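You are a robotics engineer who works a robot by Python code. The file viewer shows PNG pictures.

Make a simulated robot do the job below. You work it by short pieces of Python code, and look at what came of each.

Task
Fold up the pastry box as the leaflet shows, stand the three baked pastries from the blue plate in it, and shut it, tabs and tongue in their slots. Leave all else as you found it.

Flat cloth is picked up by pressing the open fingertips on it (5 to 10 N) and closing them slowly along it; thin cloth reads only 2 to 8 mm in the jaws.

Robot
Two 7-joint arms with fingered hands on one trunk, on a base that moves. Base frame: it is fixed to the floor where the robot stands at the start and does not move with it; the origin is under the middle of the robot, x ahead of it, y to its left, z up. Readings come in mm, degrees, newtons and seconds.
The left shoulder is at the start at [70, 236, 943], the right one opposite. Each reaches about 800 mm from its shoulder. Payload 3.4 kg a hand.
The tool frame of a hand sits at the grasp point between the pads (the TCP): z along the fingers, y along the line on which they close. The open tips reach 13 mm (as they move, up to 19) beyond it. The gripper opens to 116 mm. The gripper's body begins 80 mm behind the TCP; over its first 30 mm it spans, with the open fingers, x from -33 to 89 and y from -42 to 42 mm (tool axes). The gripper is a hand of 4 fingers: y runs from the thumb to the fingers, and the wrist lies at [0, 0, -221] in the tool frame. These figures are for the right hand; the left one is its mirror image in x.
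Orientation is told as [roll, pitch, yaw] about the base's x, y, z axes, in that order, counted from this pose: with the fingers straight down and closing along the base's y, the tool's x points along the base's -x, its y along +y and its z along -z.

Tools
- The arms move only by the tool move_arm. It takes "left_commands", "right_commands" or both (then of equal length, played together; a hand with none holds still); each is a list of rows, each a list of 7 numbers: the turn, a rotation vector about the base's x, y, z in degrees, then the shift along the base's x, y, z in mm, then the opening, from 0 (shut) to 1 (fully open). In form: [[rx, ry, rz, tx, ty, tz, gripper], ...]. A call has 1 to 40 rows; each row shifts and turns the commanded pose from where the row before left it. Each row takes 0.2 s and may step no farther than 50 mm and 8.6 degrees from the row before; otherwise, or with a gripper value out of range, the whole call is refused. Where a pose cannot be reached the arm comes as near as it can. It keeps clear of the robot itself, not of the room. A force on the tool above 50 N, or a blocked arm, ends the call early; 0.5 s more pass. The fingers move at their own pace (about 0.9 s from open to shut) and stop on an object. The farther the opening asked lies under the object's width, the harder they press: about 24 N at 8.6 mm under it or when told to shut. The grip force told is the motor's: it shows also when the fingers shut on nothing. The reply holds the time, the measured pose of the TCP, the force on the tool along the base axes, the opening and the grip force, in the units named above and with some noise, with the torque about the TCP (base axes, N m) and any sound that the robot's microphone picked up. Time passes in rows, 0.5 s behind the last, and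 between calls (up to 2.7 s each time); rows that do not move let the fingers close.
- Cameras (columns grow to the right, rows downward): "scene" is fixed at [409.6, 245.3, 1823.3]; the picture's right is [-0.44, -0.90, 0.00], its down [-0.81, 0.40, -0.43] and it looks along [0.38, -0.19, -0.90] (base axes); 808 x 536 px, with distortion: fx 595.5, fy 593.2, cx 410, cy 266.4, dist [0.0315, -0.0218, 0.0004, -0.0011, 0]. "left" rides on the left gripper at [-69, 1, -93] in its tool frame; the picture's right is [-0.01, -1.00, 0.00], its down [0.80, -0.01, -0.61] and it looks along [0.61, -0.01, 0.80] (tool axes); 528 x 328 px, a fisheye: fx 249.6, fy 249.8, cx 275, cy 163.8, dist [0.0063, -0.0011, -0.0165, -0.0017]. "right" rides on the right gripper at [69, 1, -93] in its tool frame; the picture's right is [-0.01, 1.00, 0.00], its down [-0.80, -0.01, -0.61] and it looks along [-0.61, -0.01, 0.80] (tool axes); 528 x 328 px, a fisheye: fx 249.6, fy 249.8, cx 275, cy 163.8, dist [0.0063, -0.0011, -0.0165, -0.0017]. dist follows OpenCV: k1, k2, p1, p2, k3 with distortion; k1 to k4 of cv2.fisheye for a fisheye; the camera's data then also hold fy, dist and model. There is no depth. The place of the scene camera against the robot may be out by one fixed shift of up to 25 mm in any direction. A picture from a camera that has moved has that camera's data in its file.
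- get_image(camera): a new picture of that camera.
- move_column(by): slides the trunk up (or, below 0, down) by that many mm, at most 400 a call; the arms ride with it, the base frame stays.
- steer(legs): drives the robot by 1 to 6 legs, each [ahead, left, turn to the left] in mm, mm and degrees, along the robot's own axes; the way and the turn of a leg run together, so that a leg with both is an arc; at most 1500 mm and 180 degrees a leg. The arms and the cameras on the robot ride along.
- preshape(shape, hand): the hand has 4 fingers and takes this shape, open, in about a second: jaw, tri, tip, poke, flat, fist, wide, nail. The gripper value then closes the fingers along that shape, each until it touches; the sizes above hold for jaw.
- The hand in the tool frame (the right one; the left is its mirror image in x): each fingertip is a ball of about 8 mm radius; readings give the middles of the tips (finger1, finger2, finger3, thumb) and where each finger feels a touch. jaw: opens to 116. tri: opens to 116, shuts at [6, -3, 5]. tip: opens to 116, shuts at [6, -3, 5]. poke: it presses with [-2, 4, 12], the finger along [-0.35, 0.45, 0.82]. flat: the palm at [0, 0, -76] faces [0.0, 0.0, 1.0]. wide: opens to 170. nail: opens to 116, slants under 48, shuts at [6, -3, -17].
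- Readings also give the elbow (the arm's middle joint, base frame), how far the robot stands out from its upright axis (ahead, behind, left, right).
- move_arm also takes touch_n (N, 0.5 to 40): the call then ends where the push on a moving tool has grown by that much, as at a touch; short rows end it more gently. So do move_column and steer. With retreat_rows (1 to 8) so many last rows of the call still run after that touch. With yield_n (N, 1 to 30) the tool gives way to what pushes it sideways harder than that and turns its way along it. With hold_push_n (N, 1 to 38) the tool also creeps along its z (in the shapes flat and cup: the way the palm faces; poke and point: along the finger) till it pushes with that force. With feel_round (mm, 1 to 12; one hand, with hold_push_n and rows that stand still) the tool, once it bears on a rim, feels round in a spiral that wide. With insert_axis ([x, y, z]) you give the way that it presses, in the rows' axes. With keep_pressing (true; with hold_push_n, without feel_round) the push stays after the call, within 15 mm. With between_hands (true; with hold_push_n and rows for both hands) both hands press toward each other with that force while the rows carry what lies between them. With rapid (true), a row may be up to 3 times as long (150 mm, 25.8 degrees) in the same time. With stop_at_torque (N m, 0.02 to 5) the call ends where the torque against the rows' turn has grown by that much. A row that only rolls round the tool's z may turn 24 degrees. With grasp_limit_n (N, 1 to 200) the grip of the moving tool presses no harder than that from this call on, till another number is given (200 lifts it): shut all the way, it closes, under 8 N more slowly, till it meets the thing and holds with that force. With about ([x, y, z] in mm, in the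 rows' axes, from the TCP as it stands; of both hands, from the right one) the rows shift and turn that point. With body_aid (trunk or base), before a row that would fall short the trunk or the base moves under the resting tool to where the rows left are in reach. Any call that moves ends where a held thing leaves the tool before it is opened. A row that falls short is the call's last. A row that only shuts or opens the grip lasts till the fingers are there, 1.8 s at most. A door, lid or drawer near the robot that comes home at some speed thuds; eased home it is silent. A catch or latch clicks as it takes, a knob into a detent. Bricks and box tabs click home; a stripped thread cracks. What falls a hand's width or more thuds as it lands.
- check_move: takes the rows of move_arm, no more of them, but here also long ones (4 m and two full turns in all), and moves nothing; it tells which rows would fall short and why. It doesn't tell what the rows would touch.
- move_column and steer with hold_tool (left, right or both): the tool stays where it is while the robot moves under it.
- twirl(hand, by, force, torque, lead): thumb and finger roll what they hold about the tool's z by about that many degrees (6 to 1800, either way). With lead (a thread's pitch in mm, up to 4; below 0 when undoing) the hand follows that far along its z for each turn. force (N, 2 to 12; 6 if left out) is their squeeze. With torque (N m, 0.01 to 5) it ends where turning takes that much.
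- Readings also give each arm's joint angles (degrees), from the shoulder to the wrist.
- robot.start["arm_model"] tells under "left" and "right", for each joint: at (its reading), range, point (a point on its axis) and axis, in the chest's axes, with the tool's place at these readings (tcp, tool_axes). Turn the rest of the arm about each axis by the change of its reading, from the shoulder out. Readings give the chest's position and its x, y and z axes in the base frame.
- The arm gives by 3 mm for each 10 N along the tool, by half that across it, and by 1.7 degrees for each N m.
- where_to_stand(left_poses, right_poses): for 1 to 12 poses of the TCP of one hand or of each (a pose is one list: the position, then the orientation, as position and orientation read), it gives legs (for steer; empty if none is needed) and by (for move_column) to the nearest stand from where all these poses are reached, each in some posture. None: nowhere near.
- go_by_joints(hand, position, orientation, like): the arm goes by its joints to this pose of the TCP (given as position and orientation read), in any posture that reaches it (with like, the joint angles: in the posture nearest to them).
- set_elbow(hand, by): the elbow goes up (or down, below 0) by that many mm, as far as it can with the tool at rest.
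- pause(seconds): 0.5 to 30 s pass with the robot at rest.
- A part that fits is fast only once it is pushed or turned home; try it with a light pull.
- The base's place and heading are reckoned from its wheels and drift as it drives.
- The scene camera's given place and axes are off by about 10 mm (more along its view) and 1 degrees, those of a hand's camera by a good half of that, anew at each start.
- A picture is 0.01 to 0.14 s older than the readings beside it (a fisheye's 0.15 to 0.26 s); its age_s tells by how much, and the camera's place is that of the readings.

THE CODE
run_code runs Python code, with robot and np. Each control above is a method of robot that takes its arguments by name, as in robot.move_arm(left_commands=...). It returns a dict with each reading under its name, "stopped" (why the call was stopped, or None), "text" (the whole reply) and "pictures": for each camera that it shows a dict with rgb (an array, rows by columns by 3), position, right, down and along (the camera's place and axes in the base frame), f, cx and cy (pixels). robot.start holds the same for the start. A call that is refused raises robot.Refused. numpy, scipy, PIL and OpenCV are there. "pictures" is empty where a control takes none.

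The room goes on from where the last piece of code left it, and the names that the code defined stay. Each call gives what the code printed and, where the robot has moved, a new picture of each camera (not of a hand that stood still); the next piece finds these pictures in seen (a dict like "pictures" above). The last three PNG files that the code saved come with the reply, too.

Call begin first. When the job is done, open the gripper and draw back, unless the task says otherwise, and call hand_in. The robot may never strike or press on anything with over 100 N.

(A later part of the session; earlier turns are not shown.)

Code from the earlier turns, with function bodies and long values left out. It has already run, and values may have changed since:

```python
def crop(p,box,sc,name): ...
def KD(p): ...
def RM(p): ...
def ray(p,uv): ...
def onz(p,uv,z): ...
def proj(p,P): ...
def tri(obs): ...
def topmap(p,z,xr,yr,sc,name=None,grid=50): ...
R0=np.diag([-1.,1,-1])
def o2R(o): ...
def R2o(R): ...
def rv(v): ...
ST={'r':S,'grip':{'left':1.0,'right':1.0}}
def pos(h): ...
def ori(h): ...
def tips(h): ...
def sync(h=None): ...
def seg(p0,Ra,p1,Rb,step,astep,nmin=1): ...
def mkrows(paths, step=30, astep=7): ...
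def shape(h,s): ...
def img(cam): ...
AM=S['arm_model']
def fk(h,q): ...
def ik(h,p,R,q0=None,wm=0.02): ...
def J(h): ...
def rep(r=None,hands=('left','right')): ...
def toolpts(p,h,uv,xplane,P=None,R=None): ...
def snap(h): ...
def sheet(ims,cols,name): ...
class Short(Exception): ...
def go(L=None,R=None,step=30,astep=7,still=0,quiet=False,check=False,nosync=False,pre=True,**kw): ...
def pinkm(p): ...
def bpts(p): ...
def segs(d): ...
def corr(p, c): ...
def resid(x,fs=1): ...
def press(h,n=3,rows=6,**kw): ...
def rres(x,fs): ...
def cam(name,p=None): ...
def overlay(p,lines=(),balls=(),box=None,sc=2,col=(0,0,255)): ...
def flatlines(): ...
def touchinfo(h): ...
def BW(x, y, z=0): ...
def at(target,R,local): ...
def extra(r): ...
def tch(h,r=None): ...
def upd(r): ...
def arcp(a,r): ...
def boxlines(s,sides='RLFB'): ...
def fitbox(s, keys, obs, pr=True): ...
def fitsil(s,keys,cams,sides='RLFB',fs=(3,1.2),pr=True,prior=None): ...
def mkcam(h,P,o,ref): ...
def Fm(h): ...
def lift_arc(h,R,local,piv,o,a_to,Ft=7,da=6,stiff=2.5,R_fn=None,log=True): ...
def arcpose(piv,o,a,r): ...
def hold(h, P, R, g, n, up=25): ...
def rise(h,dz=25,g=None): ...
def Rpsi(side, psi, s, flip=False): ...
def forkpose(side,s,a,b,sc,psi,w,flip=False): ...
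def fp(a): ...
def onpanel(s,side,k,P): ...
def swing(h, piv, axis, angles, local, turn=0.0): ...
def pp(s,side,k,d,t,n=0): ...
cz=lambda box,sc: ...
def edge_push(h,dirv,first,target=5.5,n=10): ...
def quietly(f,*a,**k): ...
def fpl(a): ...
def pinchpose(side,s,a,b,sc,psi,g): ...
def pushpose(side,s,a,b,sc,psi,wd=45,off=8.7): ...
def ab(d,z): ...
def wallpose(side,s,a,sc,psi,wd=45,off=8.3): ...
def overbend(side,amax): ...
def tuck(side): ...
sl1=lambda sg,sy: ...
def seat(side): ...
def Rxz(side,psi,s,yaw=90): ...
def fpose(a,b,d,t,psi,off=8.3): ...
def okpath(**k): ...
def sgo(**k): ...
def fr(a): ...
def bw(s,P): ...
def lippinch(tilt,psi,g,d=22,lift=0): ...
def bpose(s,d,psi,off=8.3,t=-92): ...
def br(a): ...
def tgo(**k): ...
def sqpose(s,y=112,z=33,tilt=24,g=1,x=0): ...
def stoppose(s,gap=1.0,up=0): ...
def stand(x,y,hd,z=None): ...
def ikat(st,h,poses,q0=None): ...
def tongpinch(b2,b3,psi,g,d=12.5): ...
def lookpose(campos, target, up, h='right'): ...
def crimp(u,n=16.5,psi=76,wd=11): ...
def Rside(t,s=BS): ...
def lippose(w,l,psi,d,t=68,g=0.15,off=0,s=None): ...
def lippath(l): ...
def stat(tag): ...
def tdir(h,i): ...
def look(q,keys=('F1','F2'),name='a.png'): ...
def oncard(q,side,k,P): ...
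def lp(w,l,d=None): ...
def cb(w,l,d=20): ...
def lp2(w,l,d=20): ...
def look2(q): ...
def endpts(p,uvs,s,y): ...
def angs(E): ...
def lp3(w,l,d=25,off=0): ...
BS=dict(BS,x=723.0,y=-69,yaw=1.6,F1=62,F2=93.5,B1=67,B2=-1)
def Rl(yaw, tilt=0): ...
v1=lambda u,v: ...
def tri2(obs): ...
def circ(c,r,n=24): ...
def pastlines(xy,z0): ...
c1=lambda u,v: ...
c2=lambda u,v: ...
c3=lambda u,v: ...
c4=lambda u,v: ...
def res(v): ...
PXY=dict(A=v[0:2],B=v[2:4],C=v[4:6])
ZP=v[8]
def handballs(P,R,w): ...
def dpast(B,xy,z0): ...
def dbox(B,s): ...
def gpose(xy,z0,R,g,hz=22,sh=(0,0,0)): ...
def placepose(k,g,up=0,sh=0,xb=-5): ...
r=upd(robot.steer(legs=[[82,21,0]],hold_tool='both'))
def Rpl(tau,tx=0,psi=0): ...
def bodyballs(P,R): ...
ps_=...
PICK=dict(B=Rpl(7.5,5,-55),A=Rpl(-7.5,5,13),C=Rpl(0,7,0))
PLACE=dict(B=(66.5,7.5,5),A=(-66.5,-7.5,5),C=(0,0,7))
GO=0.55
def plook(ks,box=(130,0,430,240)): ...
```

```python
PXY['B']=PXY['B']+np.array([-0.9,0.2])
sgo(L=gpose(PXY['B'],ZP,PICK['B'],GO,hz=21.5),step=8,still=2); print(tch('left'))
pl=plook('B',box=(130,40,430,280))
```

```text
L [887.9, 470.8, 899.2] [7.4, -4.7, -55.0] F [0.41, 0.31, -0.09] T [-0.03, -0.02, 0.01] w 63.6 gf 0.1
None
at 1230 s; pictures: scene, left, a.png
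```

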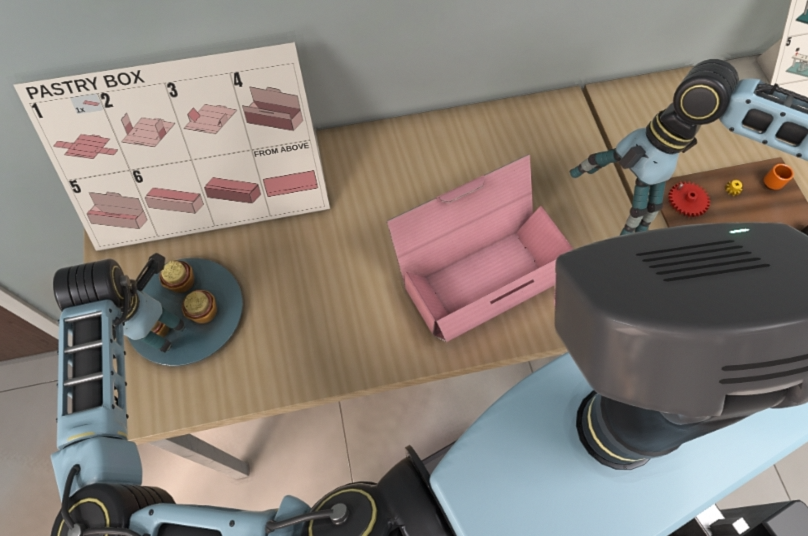

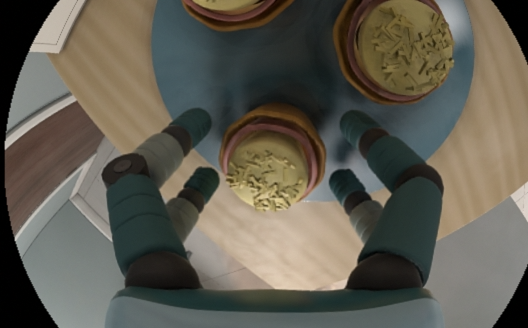

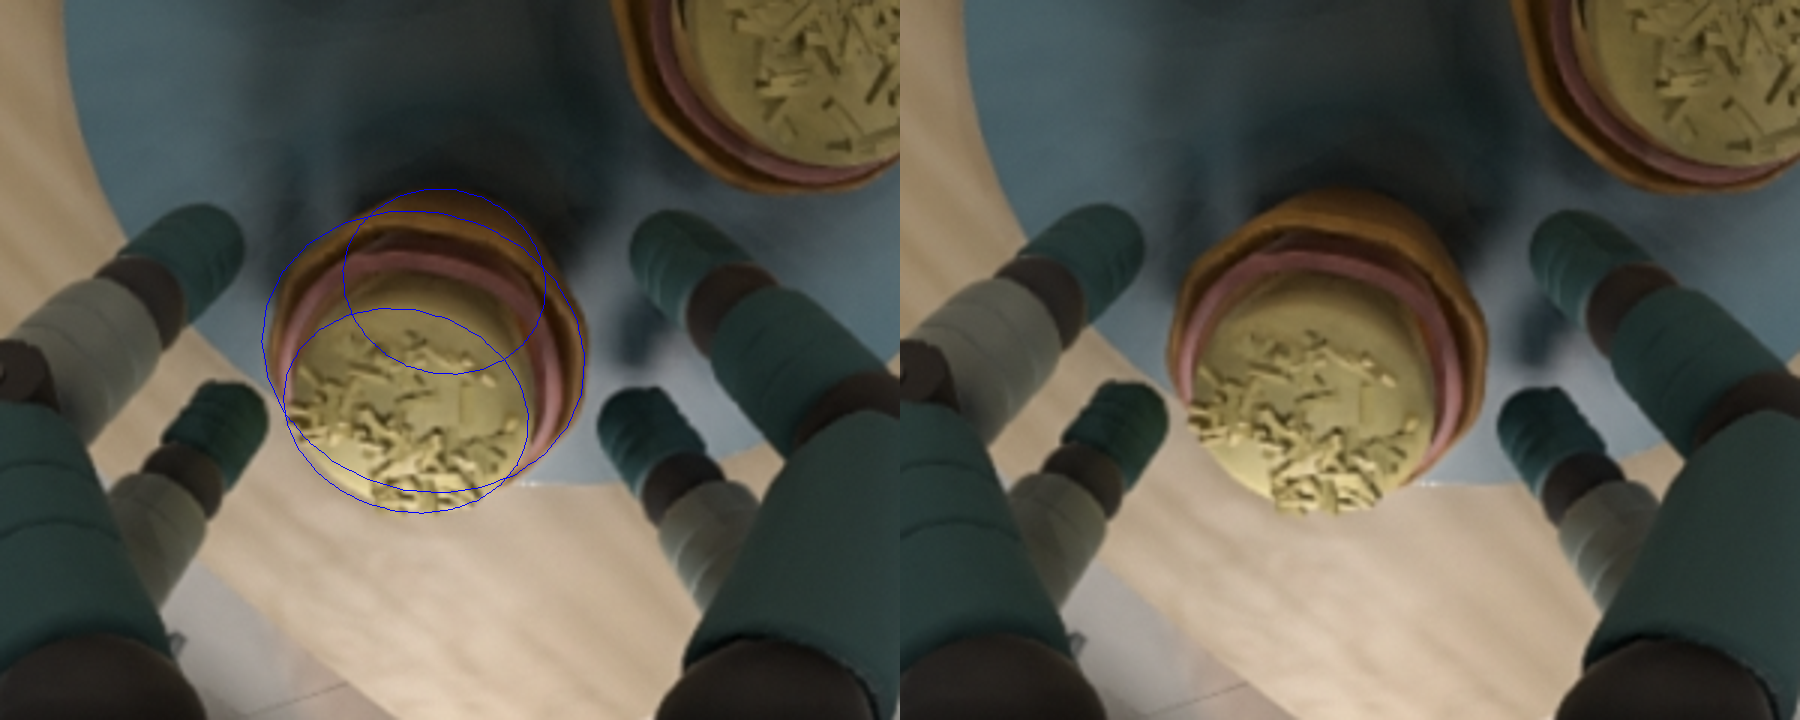

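```python
def grip(h,g,rows=3,**kw):
    r=upd(robot.move_arm(**{h+'_commands':[[0]*6+[g]]*rows},**kw)); ST['grip'][h]=g; rep(r,[h]); print('  touch',tch(h),extra(r)); return r
grip('left',0.2,4,grasp_limit_n=4); print(np.round(ST['r']['left_fingertips'],1).tolist())
PK=pos('left').copy()
go(L=(pos('left')+[0,0,14],None,None),step=4,still=3); print(tch('left'))
pl=plook('B',box=(130,40,430,280))
```

```text
L [888.1, 470.6, 899.0] [7.5, -4.9, -55.1] F [-0.11, -0.1, -0.1] T [0.04, 0.01, 0.03] w 33.8 gf 2.6
  touch [[5.0, -5.0, -1.0], [-4.0, -5.0, -2.0], [-4.0, 6.0, -0.0], [5.0, 6.0, 0.0]] []
[[-19.5, 24.5, 4.1], [19.1, 23.3, 3.8], [18.9, -24.9, 3.8], [-19.2, -24.1, 3.9]]
L [887.6, 470.0, 912.7] [7.5, -4.8, -55.2] F [0.19, -0.36, -0.89] T [0.0, 0.01, 0.01] w 32.9 gf 3.4
[[5.0, -7.0, -2.0], [-4.0, -5.0, -1.0], [-4.0, 7.0, -0.0], [4.0, 6.0, 1.0]]
at 1234 s; pictures: scene, left, a.png
```

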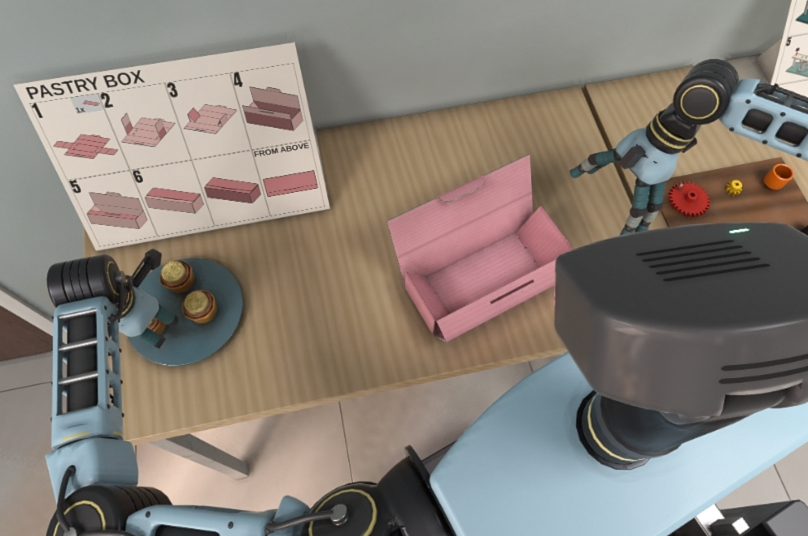

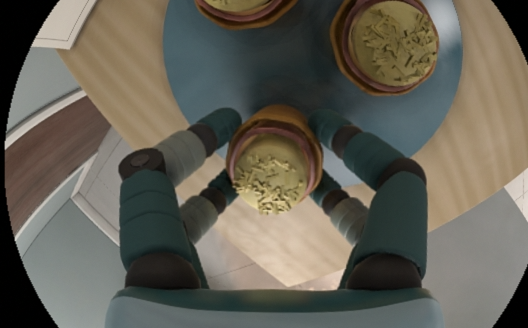

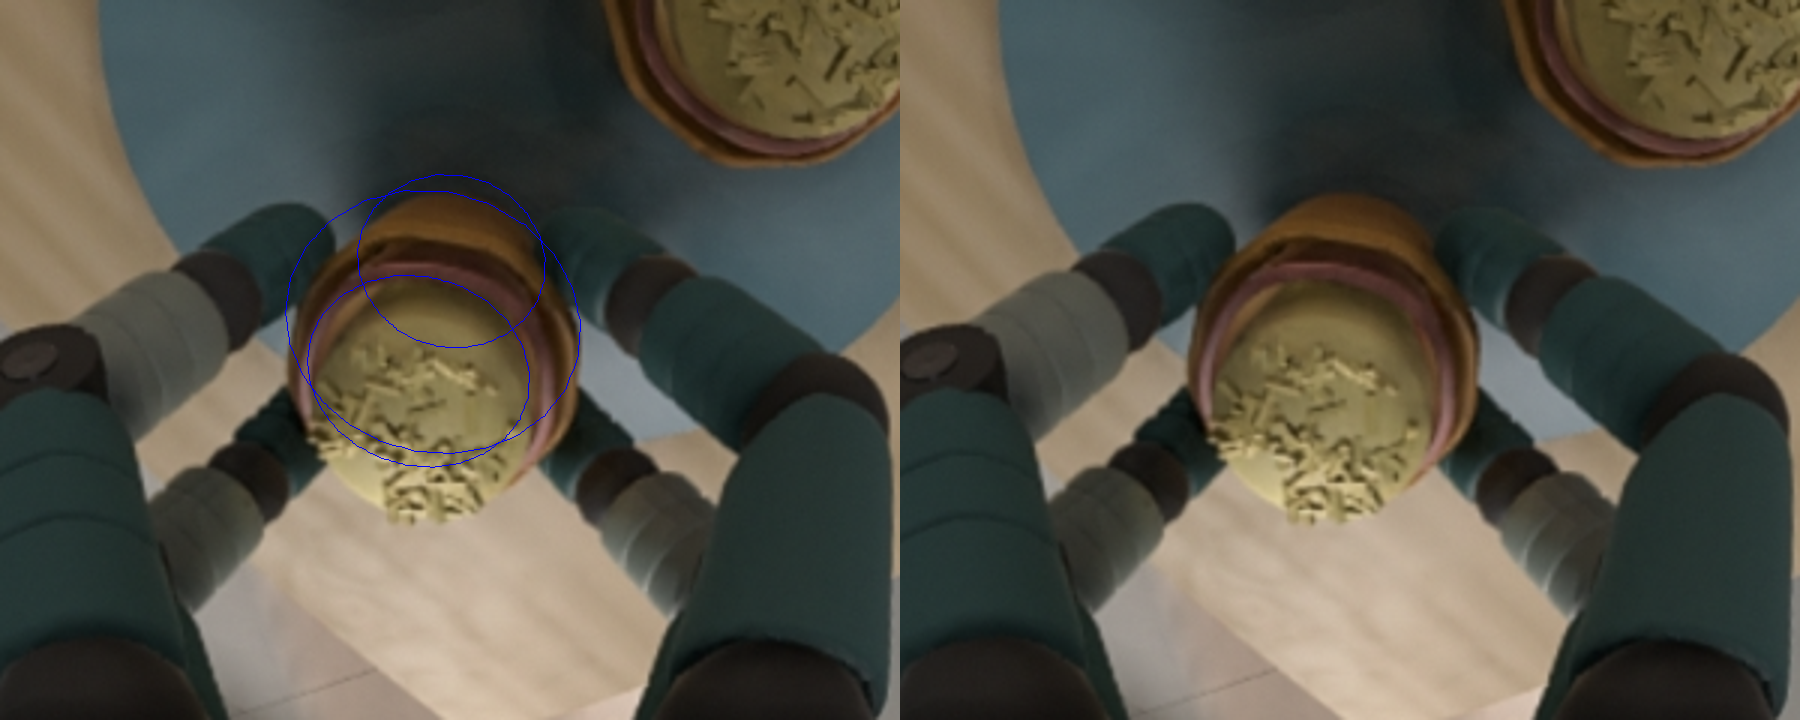

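```python
GH=0.2
def carry(k,psi):
    yb,tau,tx=PLACE[k]
    return [(pos('left')*[1,1,0]+[0,0,1000],None,GH),(np.array([800,300,1005.]),Rpl(tau,tx,psi*0.5),GH),(np.array([722,130,1000.]),Rpl(tau,tx,BS['yaw']),GH),placepose(k,GH,up=105)]
sgo(L=carry('B',-55),step=20,astep=5,still=2); print(tch('left'),J('left'))
def blook(q,extra_lines=(),keys=('x','y','yaw','F1','B1')):
    pl=cam('left',snap('left')); pr_=cam('right',img('right')); ps=cam('scene',img('scene'))
    q=fitsil(q,list(keys),[pl,pr_]) if keys else q
    sheet([overlay(pl,boxlines(q)+list(extra_lines),sc=1.75),overlay(pr_,boxlines(q)+list(extra_lines),box=(110,40,400,328),sc=2)],2,'a.png'); return q,pl,pr_,ps
q,pl,pr_,ps=blook(BS)
```

```text
L [715.4, -3.2, 993.3] [7.7, -4.6, 1.6] F [-0.06, 0.13, -0.56] T [-0.01, -0.02, 0.0] w 31.0 gf 3.2
[[3.0, -6.0, -2.0], [-4.0, -6.0, -1.0], [-4.0, 5.0, -0.0], [4.0, 6.0, -2.0]] [84.5, 1.9, -89.8, 97.8, -99.6, 98.8, 5.5]
{'x': 725.3, 'y': -71.4, 'yaw': 1.5, 'F1': 59.5, 'B1': 66.0} med 0.64
at 1242 s; pictures: scene, left, a.png
```

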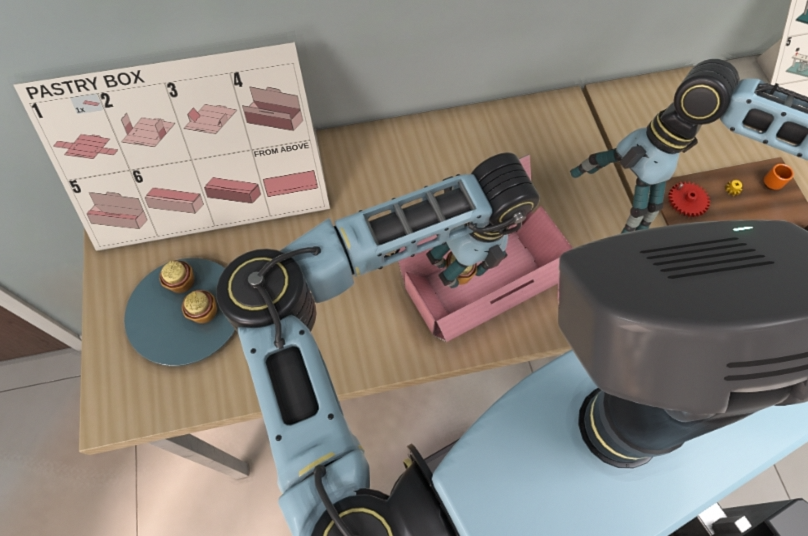

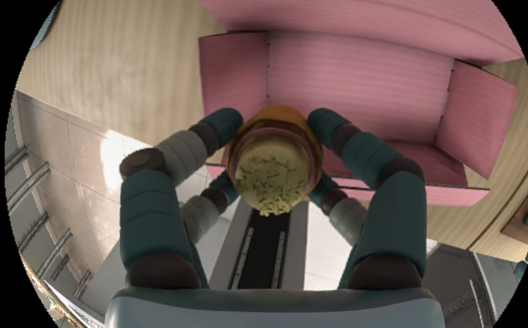

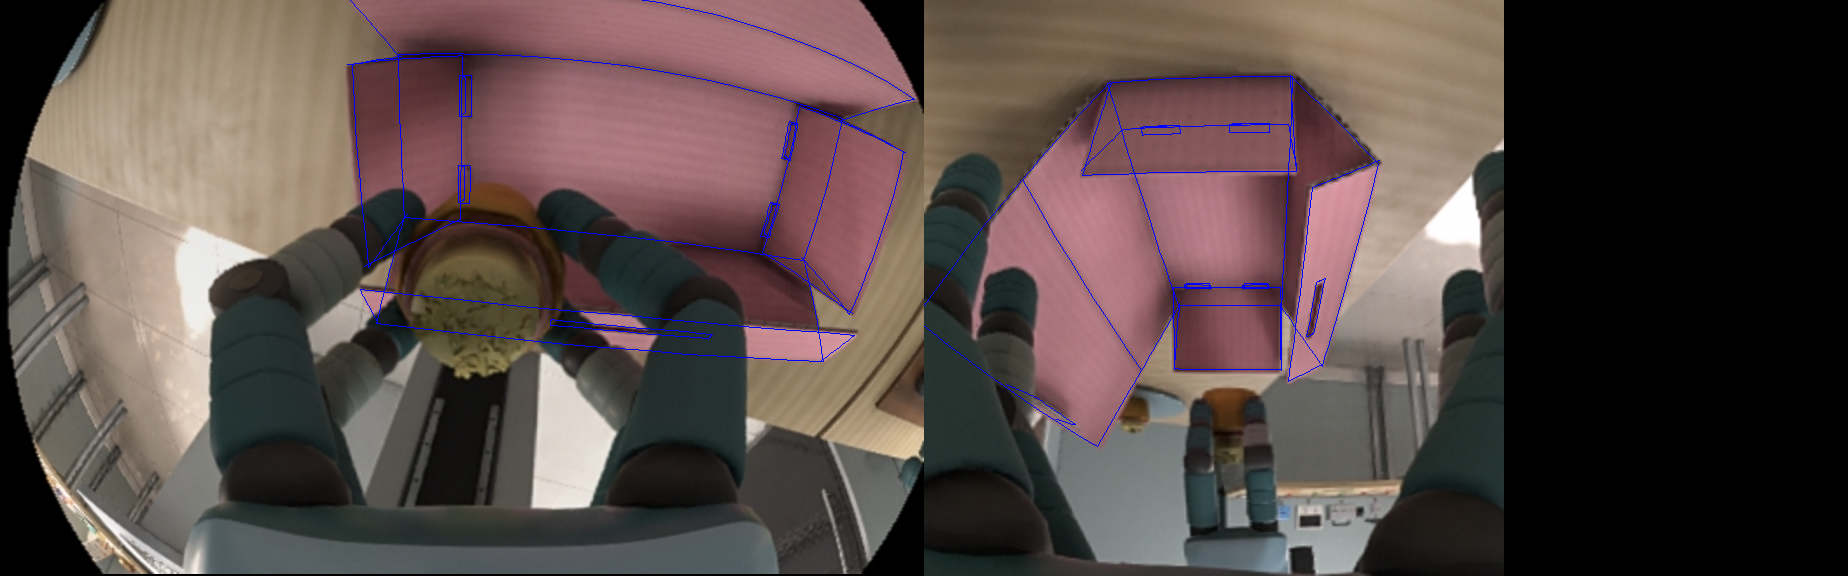

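```python
BS=dict(BS,x=724.2,y=-71,yaw=1.5,F1=61,B1=66.5)
PLACE['B']=(66,7.5,5)
sgo(L=placepose('B',GH,up=4),step=12,still=1); print(tch('left'))
r=go(L=placepose('B',GH,up=-7),step=1.5,touch_n=1.2); r=upd(robot.pause(seconds=0.5)); rep(r,['left']); print(tch('left'))
print('tips',np.round([(pos('left')+ori('left')@np.array(t)-bw(BS,[0,0,0]))@rv([0,0,BS['yaw']]) for t in ST['r']['left_fingertips']],1).tolist())
q,pl,pr_,ps=blook(BS,pastlines(bw(BS,[-5,66,0])[:2],BS['z']),keys=())
```

```text
L [716.6, -6.0, 893.7] [7.7, -4.6, 1.6] F [-0.8, 0.5, -1.0] T [-0.01, -0.01, -0.01] w 32.6 gf 3.2
[[3.0, -5.0, -3.0], [-4.0, -5.0, -0.0], [-3.0, 6.0, -0.0], [2.0, 6.0, -1.0]]
STOP: stopped in row 6 (left hand): the force on the tool changed by as much as was asked; the commanded pose now lies on the row's line, as far along as the tool got
L [716.9, -7.0, 888.8] [7.7, -4.6, 1.6] F [-0.5, 0.1, -0.9] T [0.01, 0.01, 0.01] w 32.2 gf 2.6
L [716.9, -6.9, 888.9] [7.7, -4.6, 1.6] F [-0.56, 0.13, -0.76] T [-0.01, -0.03, -0.02] w 32.2 gf 3.1
[[5.0, -5.0, -2.0], [-5.0, -6.0, -0.0], [-4.0, 6.0, 0.0], [3.0, 5.0, -1.0]]
tips [[13.7, 88.0, 26.9], [-24.9, 88.1, 23.8], [-23.8, 42.3, 18.0], [12.9, 42.9, 20.6]]
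at 1247 s; pictures: scene, left, a.png
```

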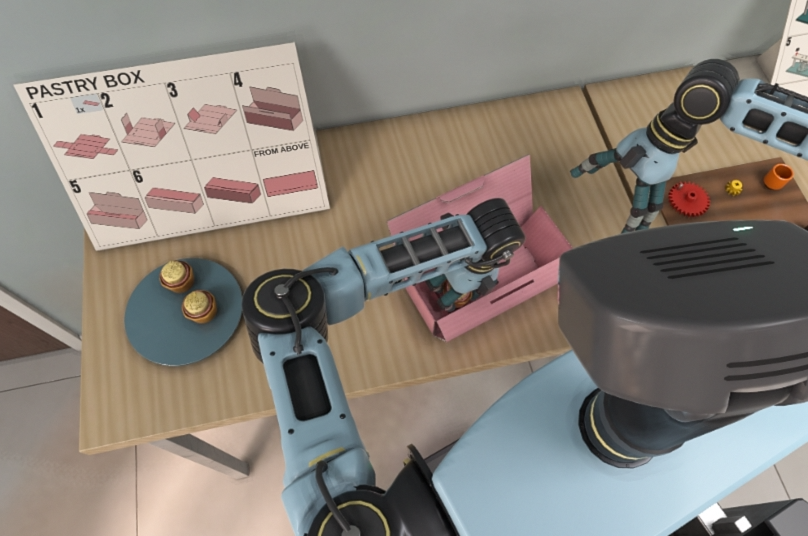

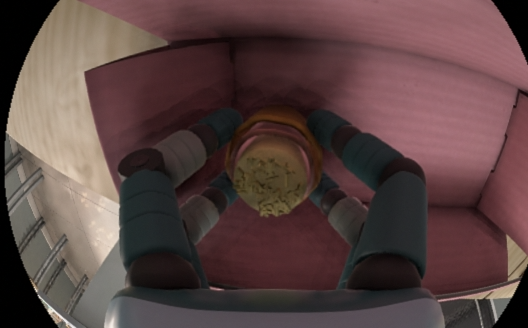

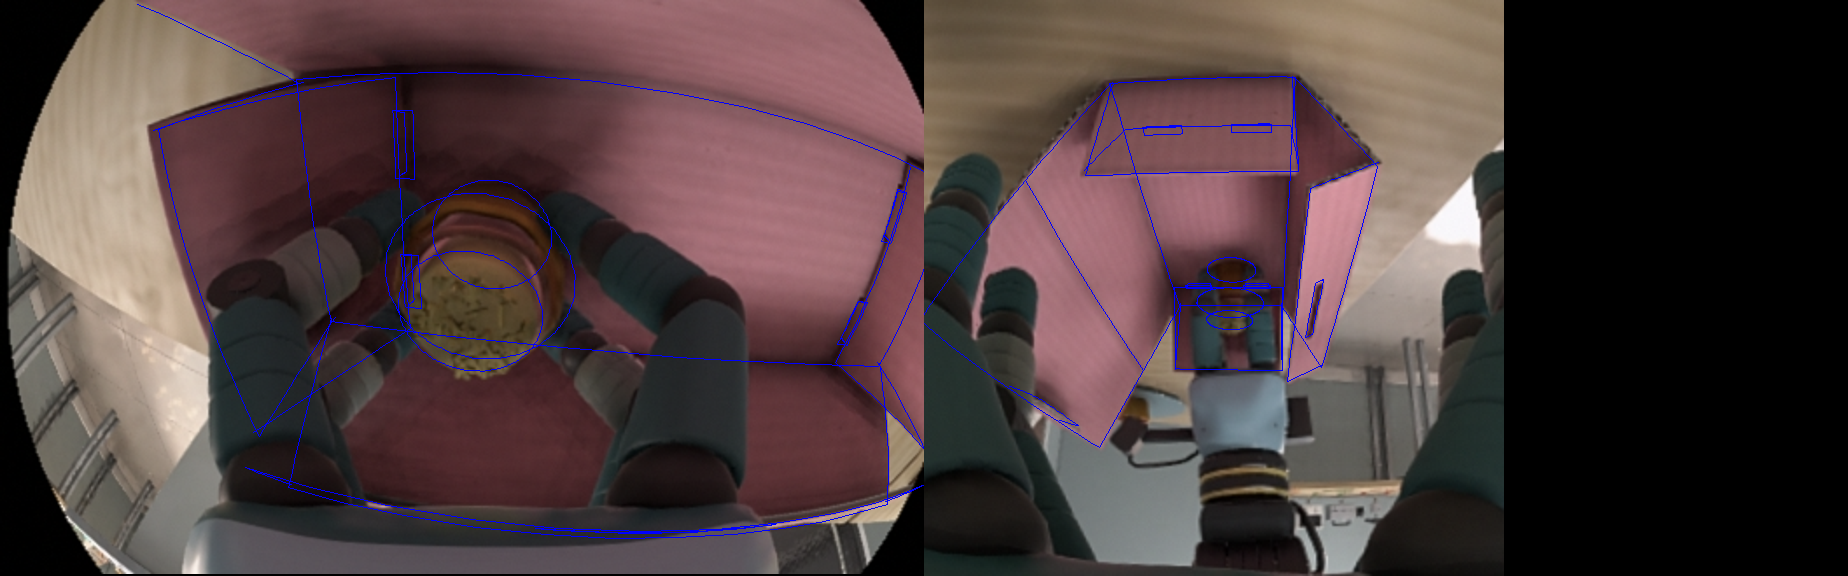

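```python
def settle(n=5):
    for i in range(n):
        r=upd(robot.move_arm(left_commands=[[0,0,0,0,0,-1.2,GH]]+[[0]*6+[GH]]*4)); sync('left'); F=Fm('left'); print(pos('left'),F,r['left_grip_width'],r['stopped'])
        if F[2]>0.1: break
settle()
```

```text
[715.3  -5.8 889. ] [0.15 0.02 0.41] 32.2 None
at 1249 s; pictures: scene
```

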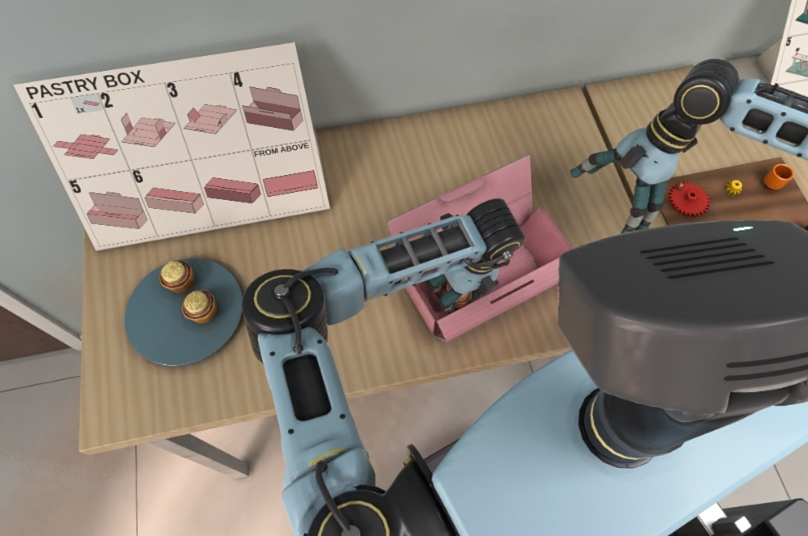

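```python
def release(sh):
    P=pos('left').copy()
    go(L=(P,None,0.385),still=3,quiet=True); print(Fm('left'),tch('left'),ST['r']['left_grip_width'])
    go(L=(P+[0,sh,4],None,0.45),still=3,quiet=True); print(Fm('left'),tch('left'),ST['r']['left_grip_width'])
    go(L=(P+[0,sh*.5,28],None,0.45),step=4,quiet=True); go(L=(P+[0,0,105],None,0.45),step=15,still=1)
release(-1.5)
q,pl,pr_,ps=blook(BS,pastlines(bw(BS,[-5,66,0])[:2],BS['z']),keys=())
```

```text
[-0.03  0.05  0.32] None 44.8
[ 0.12 -0.13  0.49] None 51.7
L [716.8, -8.3, 994.1] [7.5, -4.8, 1.6] F [0.5, -0.5, 0.4] T [0.01, 0.01, 0.0] w 51.8 gf 0.1
at 1255 s; pictures: scene, left, a.png
```

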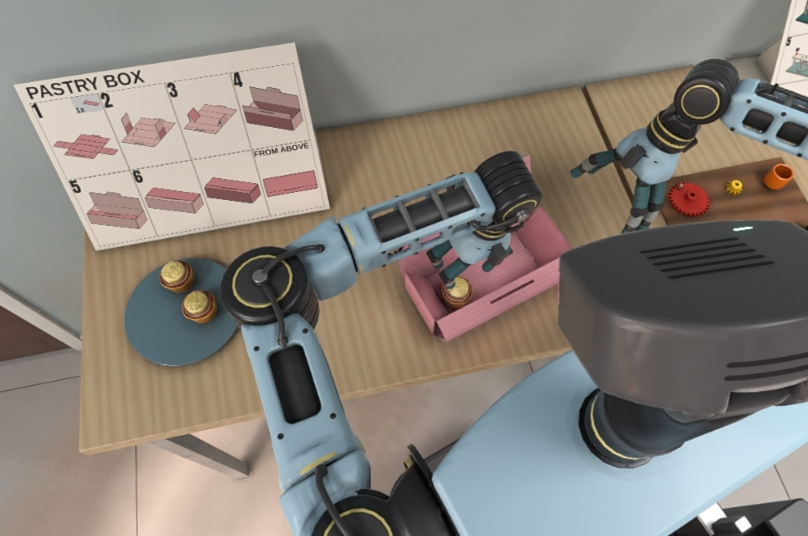

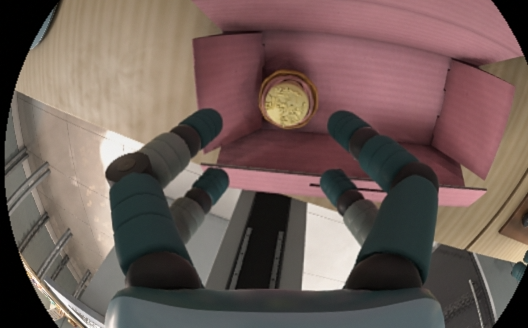

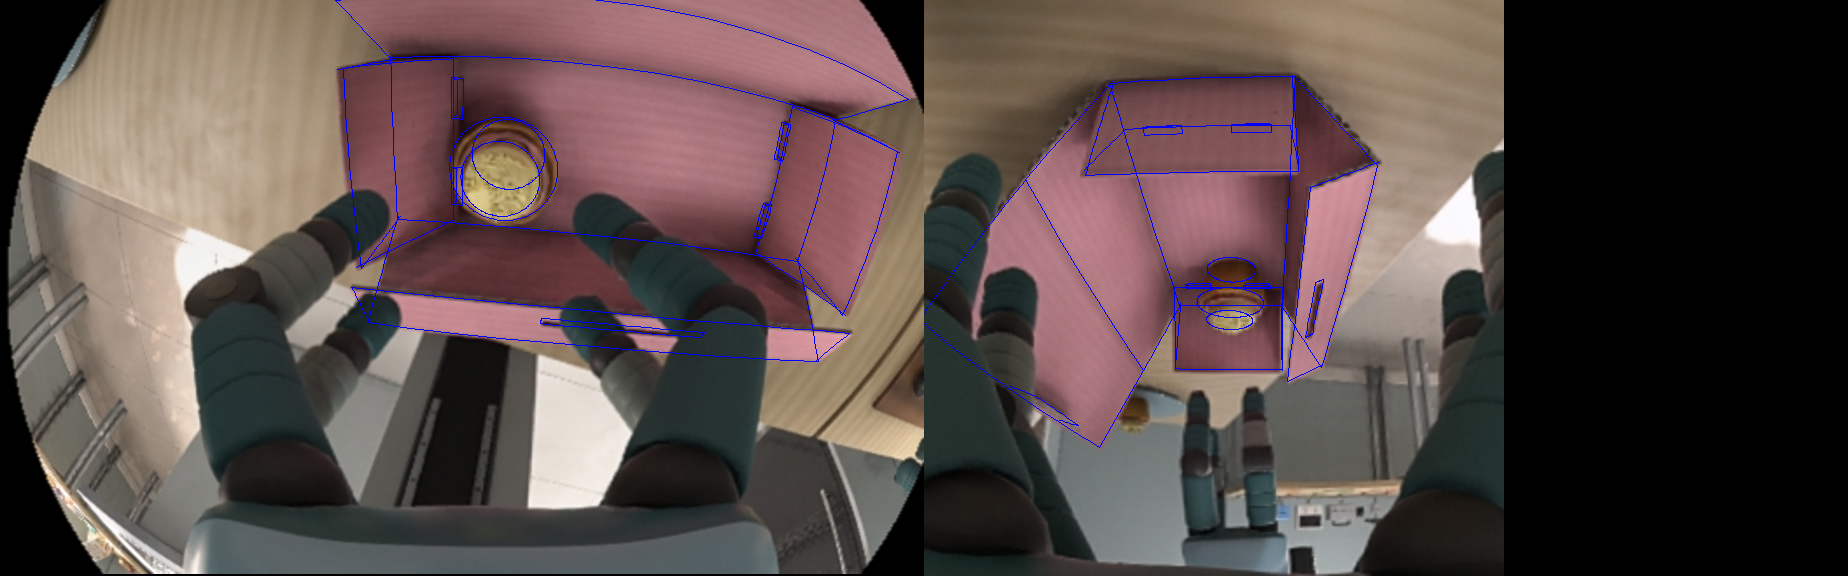

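```python
sgo(L=[(np.array([722,130,1005.]),None,GO),(np.array([800,300,1005.]),PICK['A'],GO),gpose(PXY['A'],ZP+95,PICK['A'],GO),gpose(PXY['A'],ZP+50,PICK['A'],GO)],step=25,still=1)
pl=plook('AC')
```

```text
L [882.6, 392.2, 950.4] [-7.5, -5.3, 12.5] F [-0.2, 0.0, -0.1] T [0.0, -0.01, 0.0] w 62.8 gf 0.0
at 1261 s; pictures: scene, left, a.png
```

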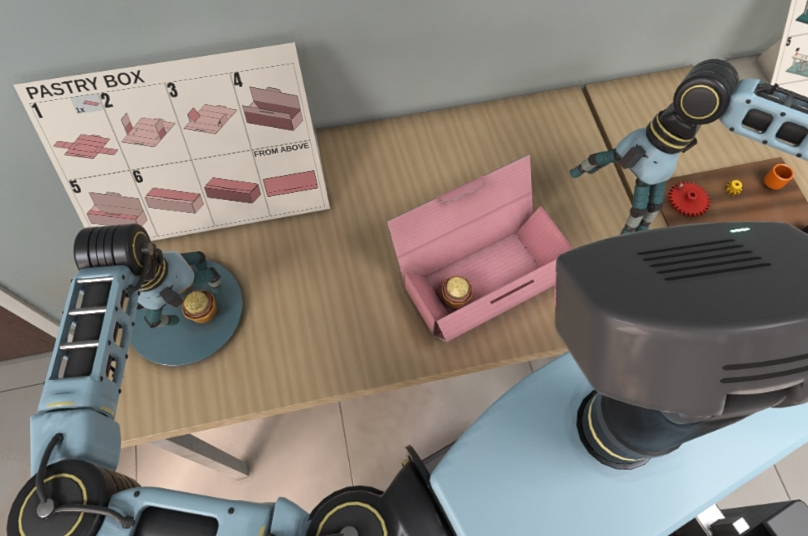

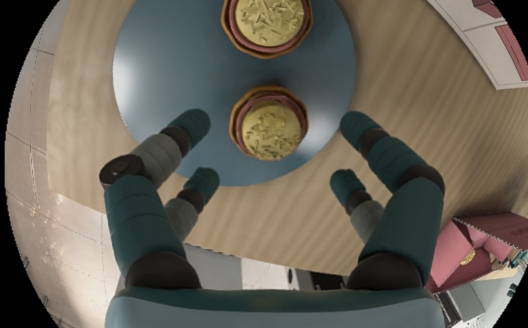

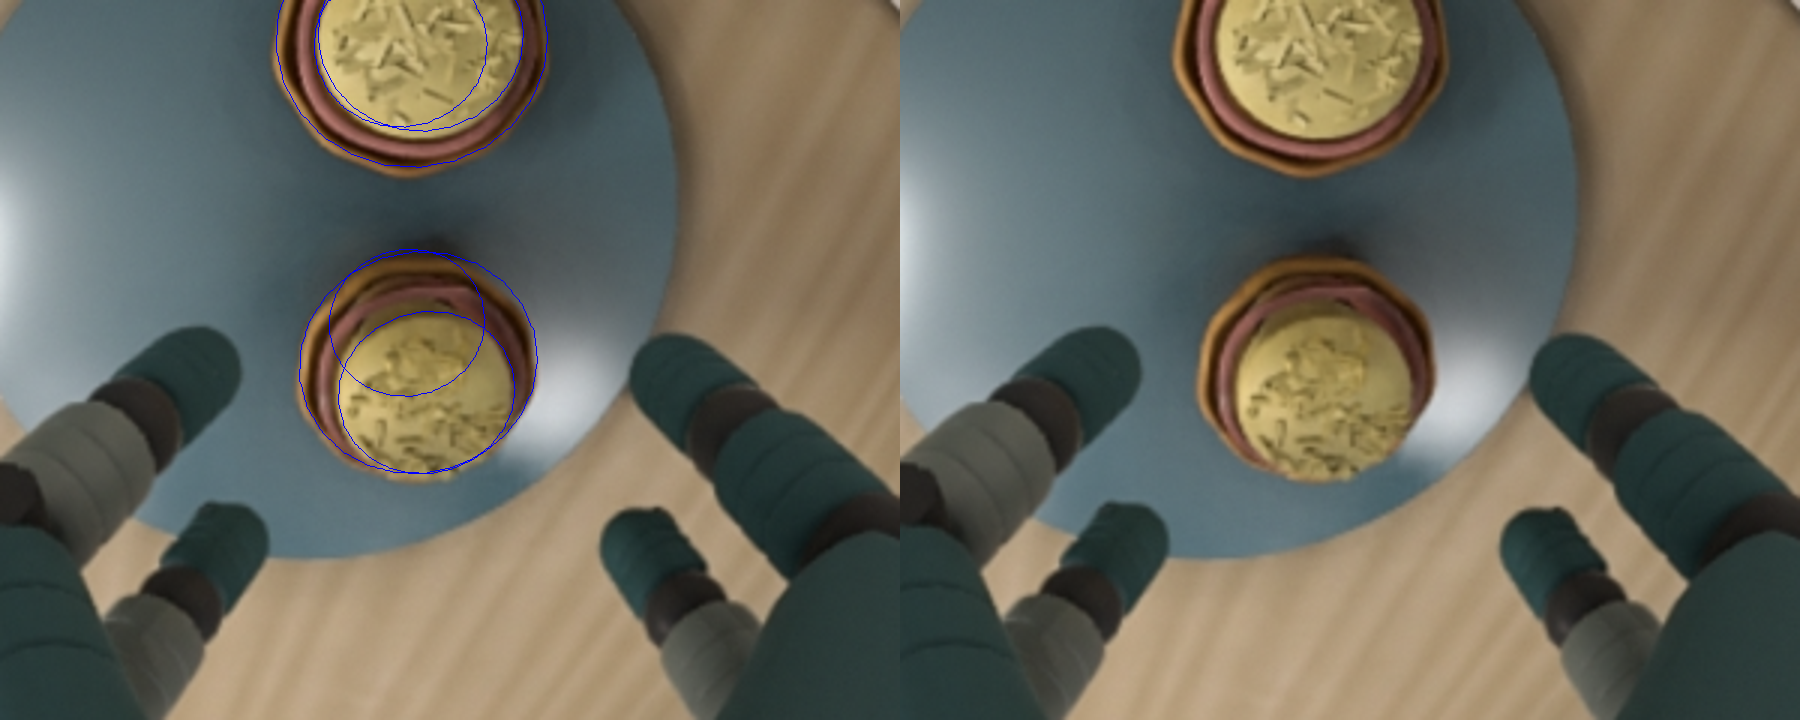

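```python
PXY['A']=PXY['A']+np.array([-1.3,0]); PXY['C']=PXY['C']+np.array([-1.5,0])
sgo(L=gpose(PXY['A'],ZP,PICK['A'],GO,hz=21.5),step=8,still=1); assert tch('left') is None
grip('left',GH,4,grasp_limit_n=4); PK=pos('left').copy()
assert 28<ST['r']['left_grip_width']<40
go(L=(pos('left')+[0,0,14],None,None),step=4,still=3); print(tch('left'))
PLACE['A']=(-66.5,-7.5,5)
sgo(L=carry('A',13),step=20,astep=5,still=2); print(tch('left'),J('left'))
q,pl,pr_,ps=blook(BS,pastlines(bw(BS,[-5,66,0])[:2],BS['z']),keys=())
```

```text
L [884.6, 391.2, 897.6] [-7.5, -5.2, 12.5] F [0.7, -0.7, 0.6] T [-0.01, 0.01, 0.01] w 63.0 gf 0.0
L [884.7, 391.5, 897.7] [-7.5, -5.2, 12.5] F [-0.04, -0.03, -0.08] T [0.03, 0.0, 0.0] w 34.2 gf 3.4
  touch [[5.0, -4.0, -1.0], [-4.0, -4.0, 1.0], [-2.0, 5.0, -2.0], [4.0, 4.0, -3.0]] []
L [883.1, 391.4, 910.8] [-7.5, -5.3, 12.5] F [0.06, 0.0, -0.32] T [0.02, 0.02, 0.02] w 33.3 gf 4.2
[[5.0, -6.0, -1.0], [-4.0, -6.0, 1.0], [-4.0, 6.0, -0.0], [4.0, 4.0, -2.0]]
L [720.8, -139.6, 995.1] [-7.7, -5.3, 1.3] F [0.36, -0.28, -0.71] T [-0.01, -0.02, 0.01] w 32.8 gf 3.8
[[5.0, -5.0, -1.0], [-4.0, -5.0, -1.0], [-3.0, 5.0, -2.0], [4.0, 5.0, -2.0]] [84.1, -14.7, -88.7, 78.1, -101.8, 83.9, 1.8]
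at 1274 s; pictures: scene, left, a.png
```

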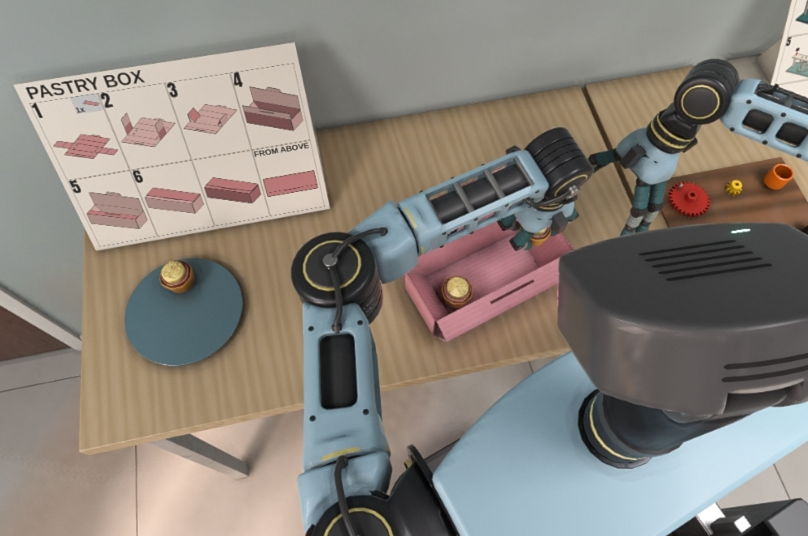

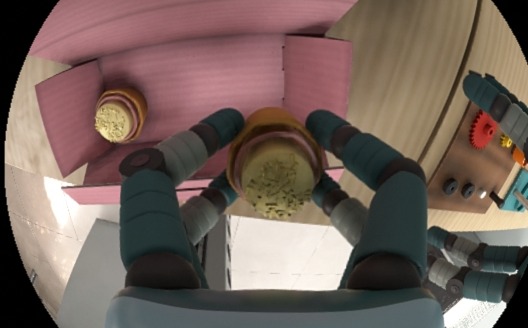

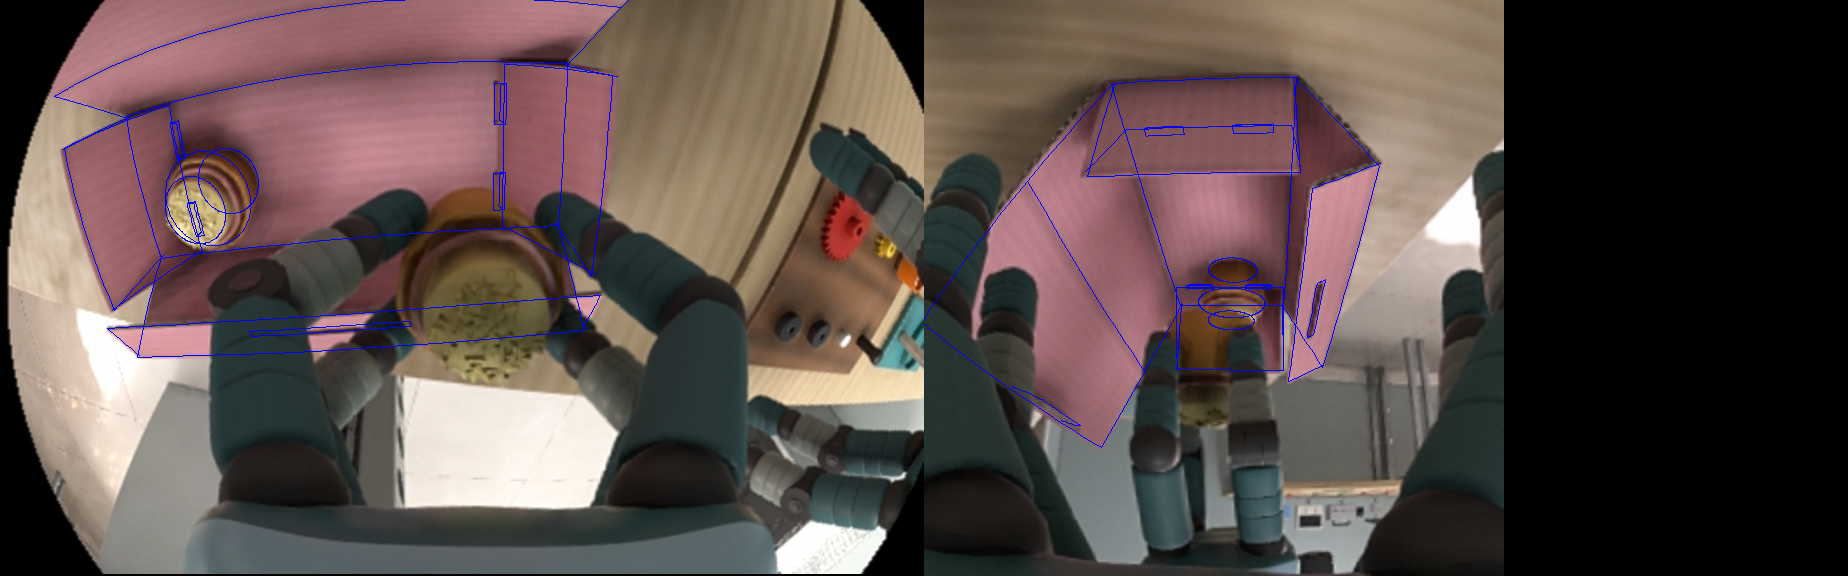

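```python
sgo(L=placepose('A',GH,up=6),step=12,still=1); sgo(L=placepose('A',GH,up=0.5),step=2,still=4); print(tch('left'))
if Fm('left')[2]<0.1: settle(6)
assert Fm('left')[2]>0.05
release(1.5)
PL=sum([pastlines(bw(BS,[-5,y,0])[:2],BS['z']) for y in(66,-66.5)],[])
q,pl,pr_,ps=blook(BS,PL,keys=())
```

```text
L [720.9, -135.3, 894.4] [-7.7, -5.3, 1.3] F [-1.1, 0.2, 0.5] T [0.04, 0.03, 0.0] w 32.5 gf 4.0
L [719.3, -137.1, 890.5] [-7.7, -5.3, 1.3] F [0.2, 0.03, -0.64] T [0.01, 0.0, -0.01] w 32.8 gf 3.7
[[5.0, -4.0, -1.0], [-4.0, -6.0, -1.0], [-3.0, 5.0, -2.0], [4.0, 6.0, -1.0]]
[ 720.2 -137.8  890.9] [-0.13 -0.08 -0.62] 32.5 None
[ 720.7 -137.1  887.3] [ 0.   -0.01 -0.01] 32.4 None
[ 720.6 -137.1  887.3] [-0.02 -0.14 -0.1 ] 32.4 None
[ 720.4 -137.1  886.5] [ 0.13 -0.2   1.49] 32.1 None
[0.12 0.08 0.32] None 43.9
[0.16 0.79 0.29] [None, None, [3.0, -3.0, 10.0], None] 51.1
L [719.0, -138.1, 990.9] [-7.6, -5.2, 1.3] F [-0.5, -0.6, -0.4] T [0.01, 0.0, -0.03] w 51.4 gf 0.1
at 1292 s; pictures: scene, left, a.png
```

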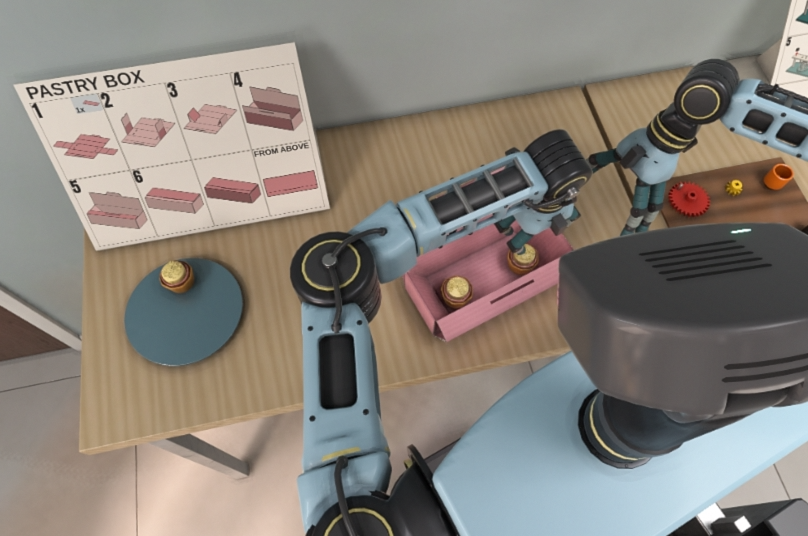

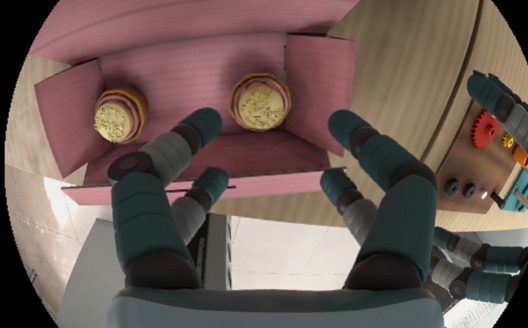

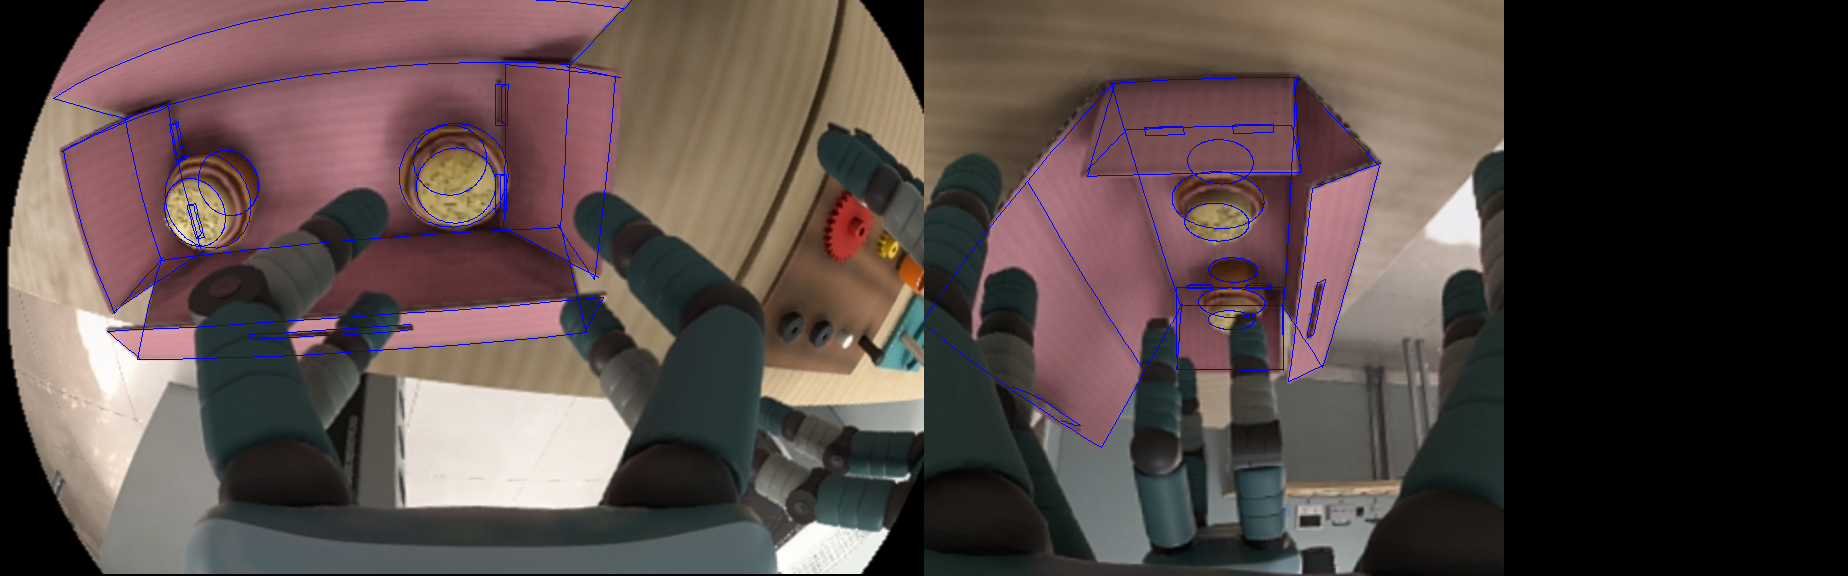

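```python
sheet([overlay(pl,[],box=(250,20,370,170),sc=5),overlay(pl,[],box=(20,45,140,195),sc=5)],2,'b.png')
sgo(L=[placepose('A',GO,up=118),(np.array([722,130,1005.]),None,GO),(np.array([820,320,1005.]),PICK['C'],GO),gpose(PXY['C'],ZP+95,PICK['C'],GO),gpose(PXY['C'],ZP+50,PICK['C'],GO)],step=25,still=1)
pl=plook('C')
```

```text
! off left [1.2 2.3 2.2] 0.2
L [953.6, 409.4, 951.3] [0.0, -6.8, 0.0] F [-0.4, 0.8, 0.3] T [0.01, 0.0, -0.03] w 64.7 gf 0.1
at 1300 s; pictures: scene, left, b.png, a.png
```

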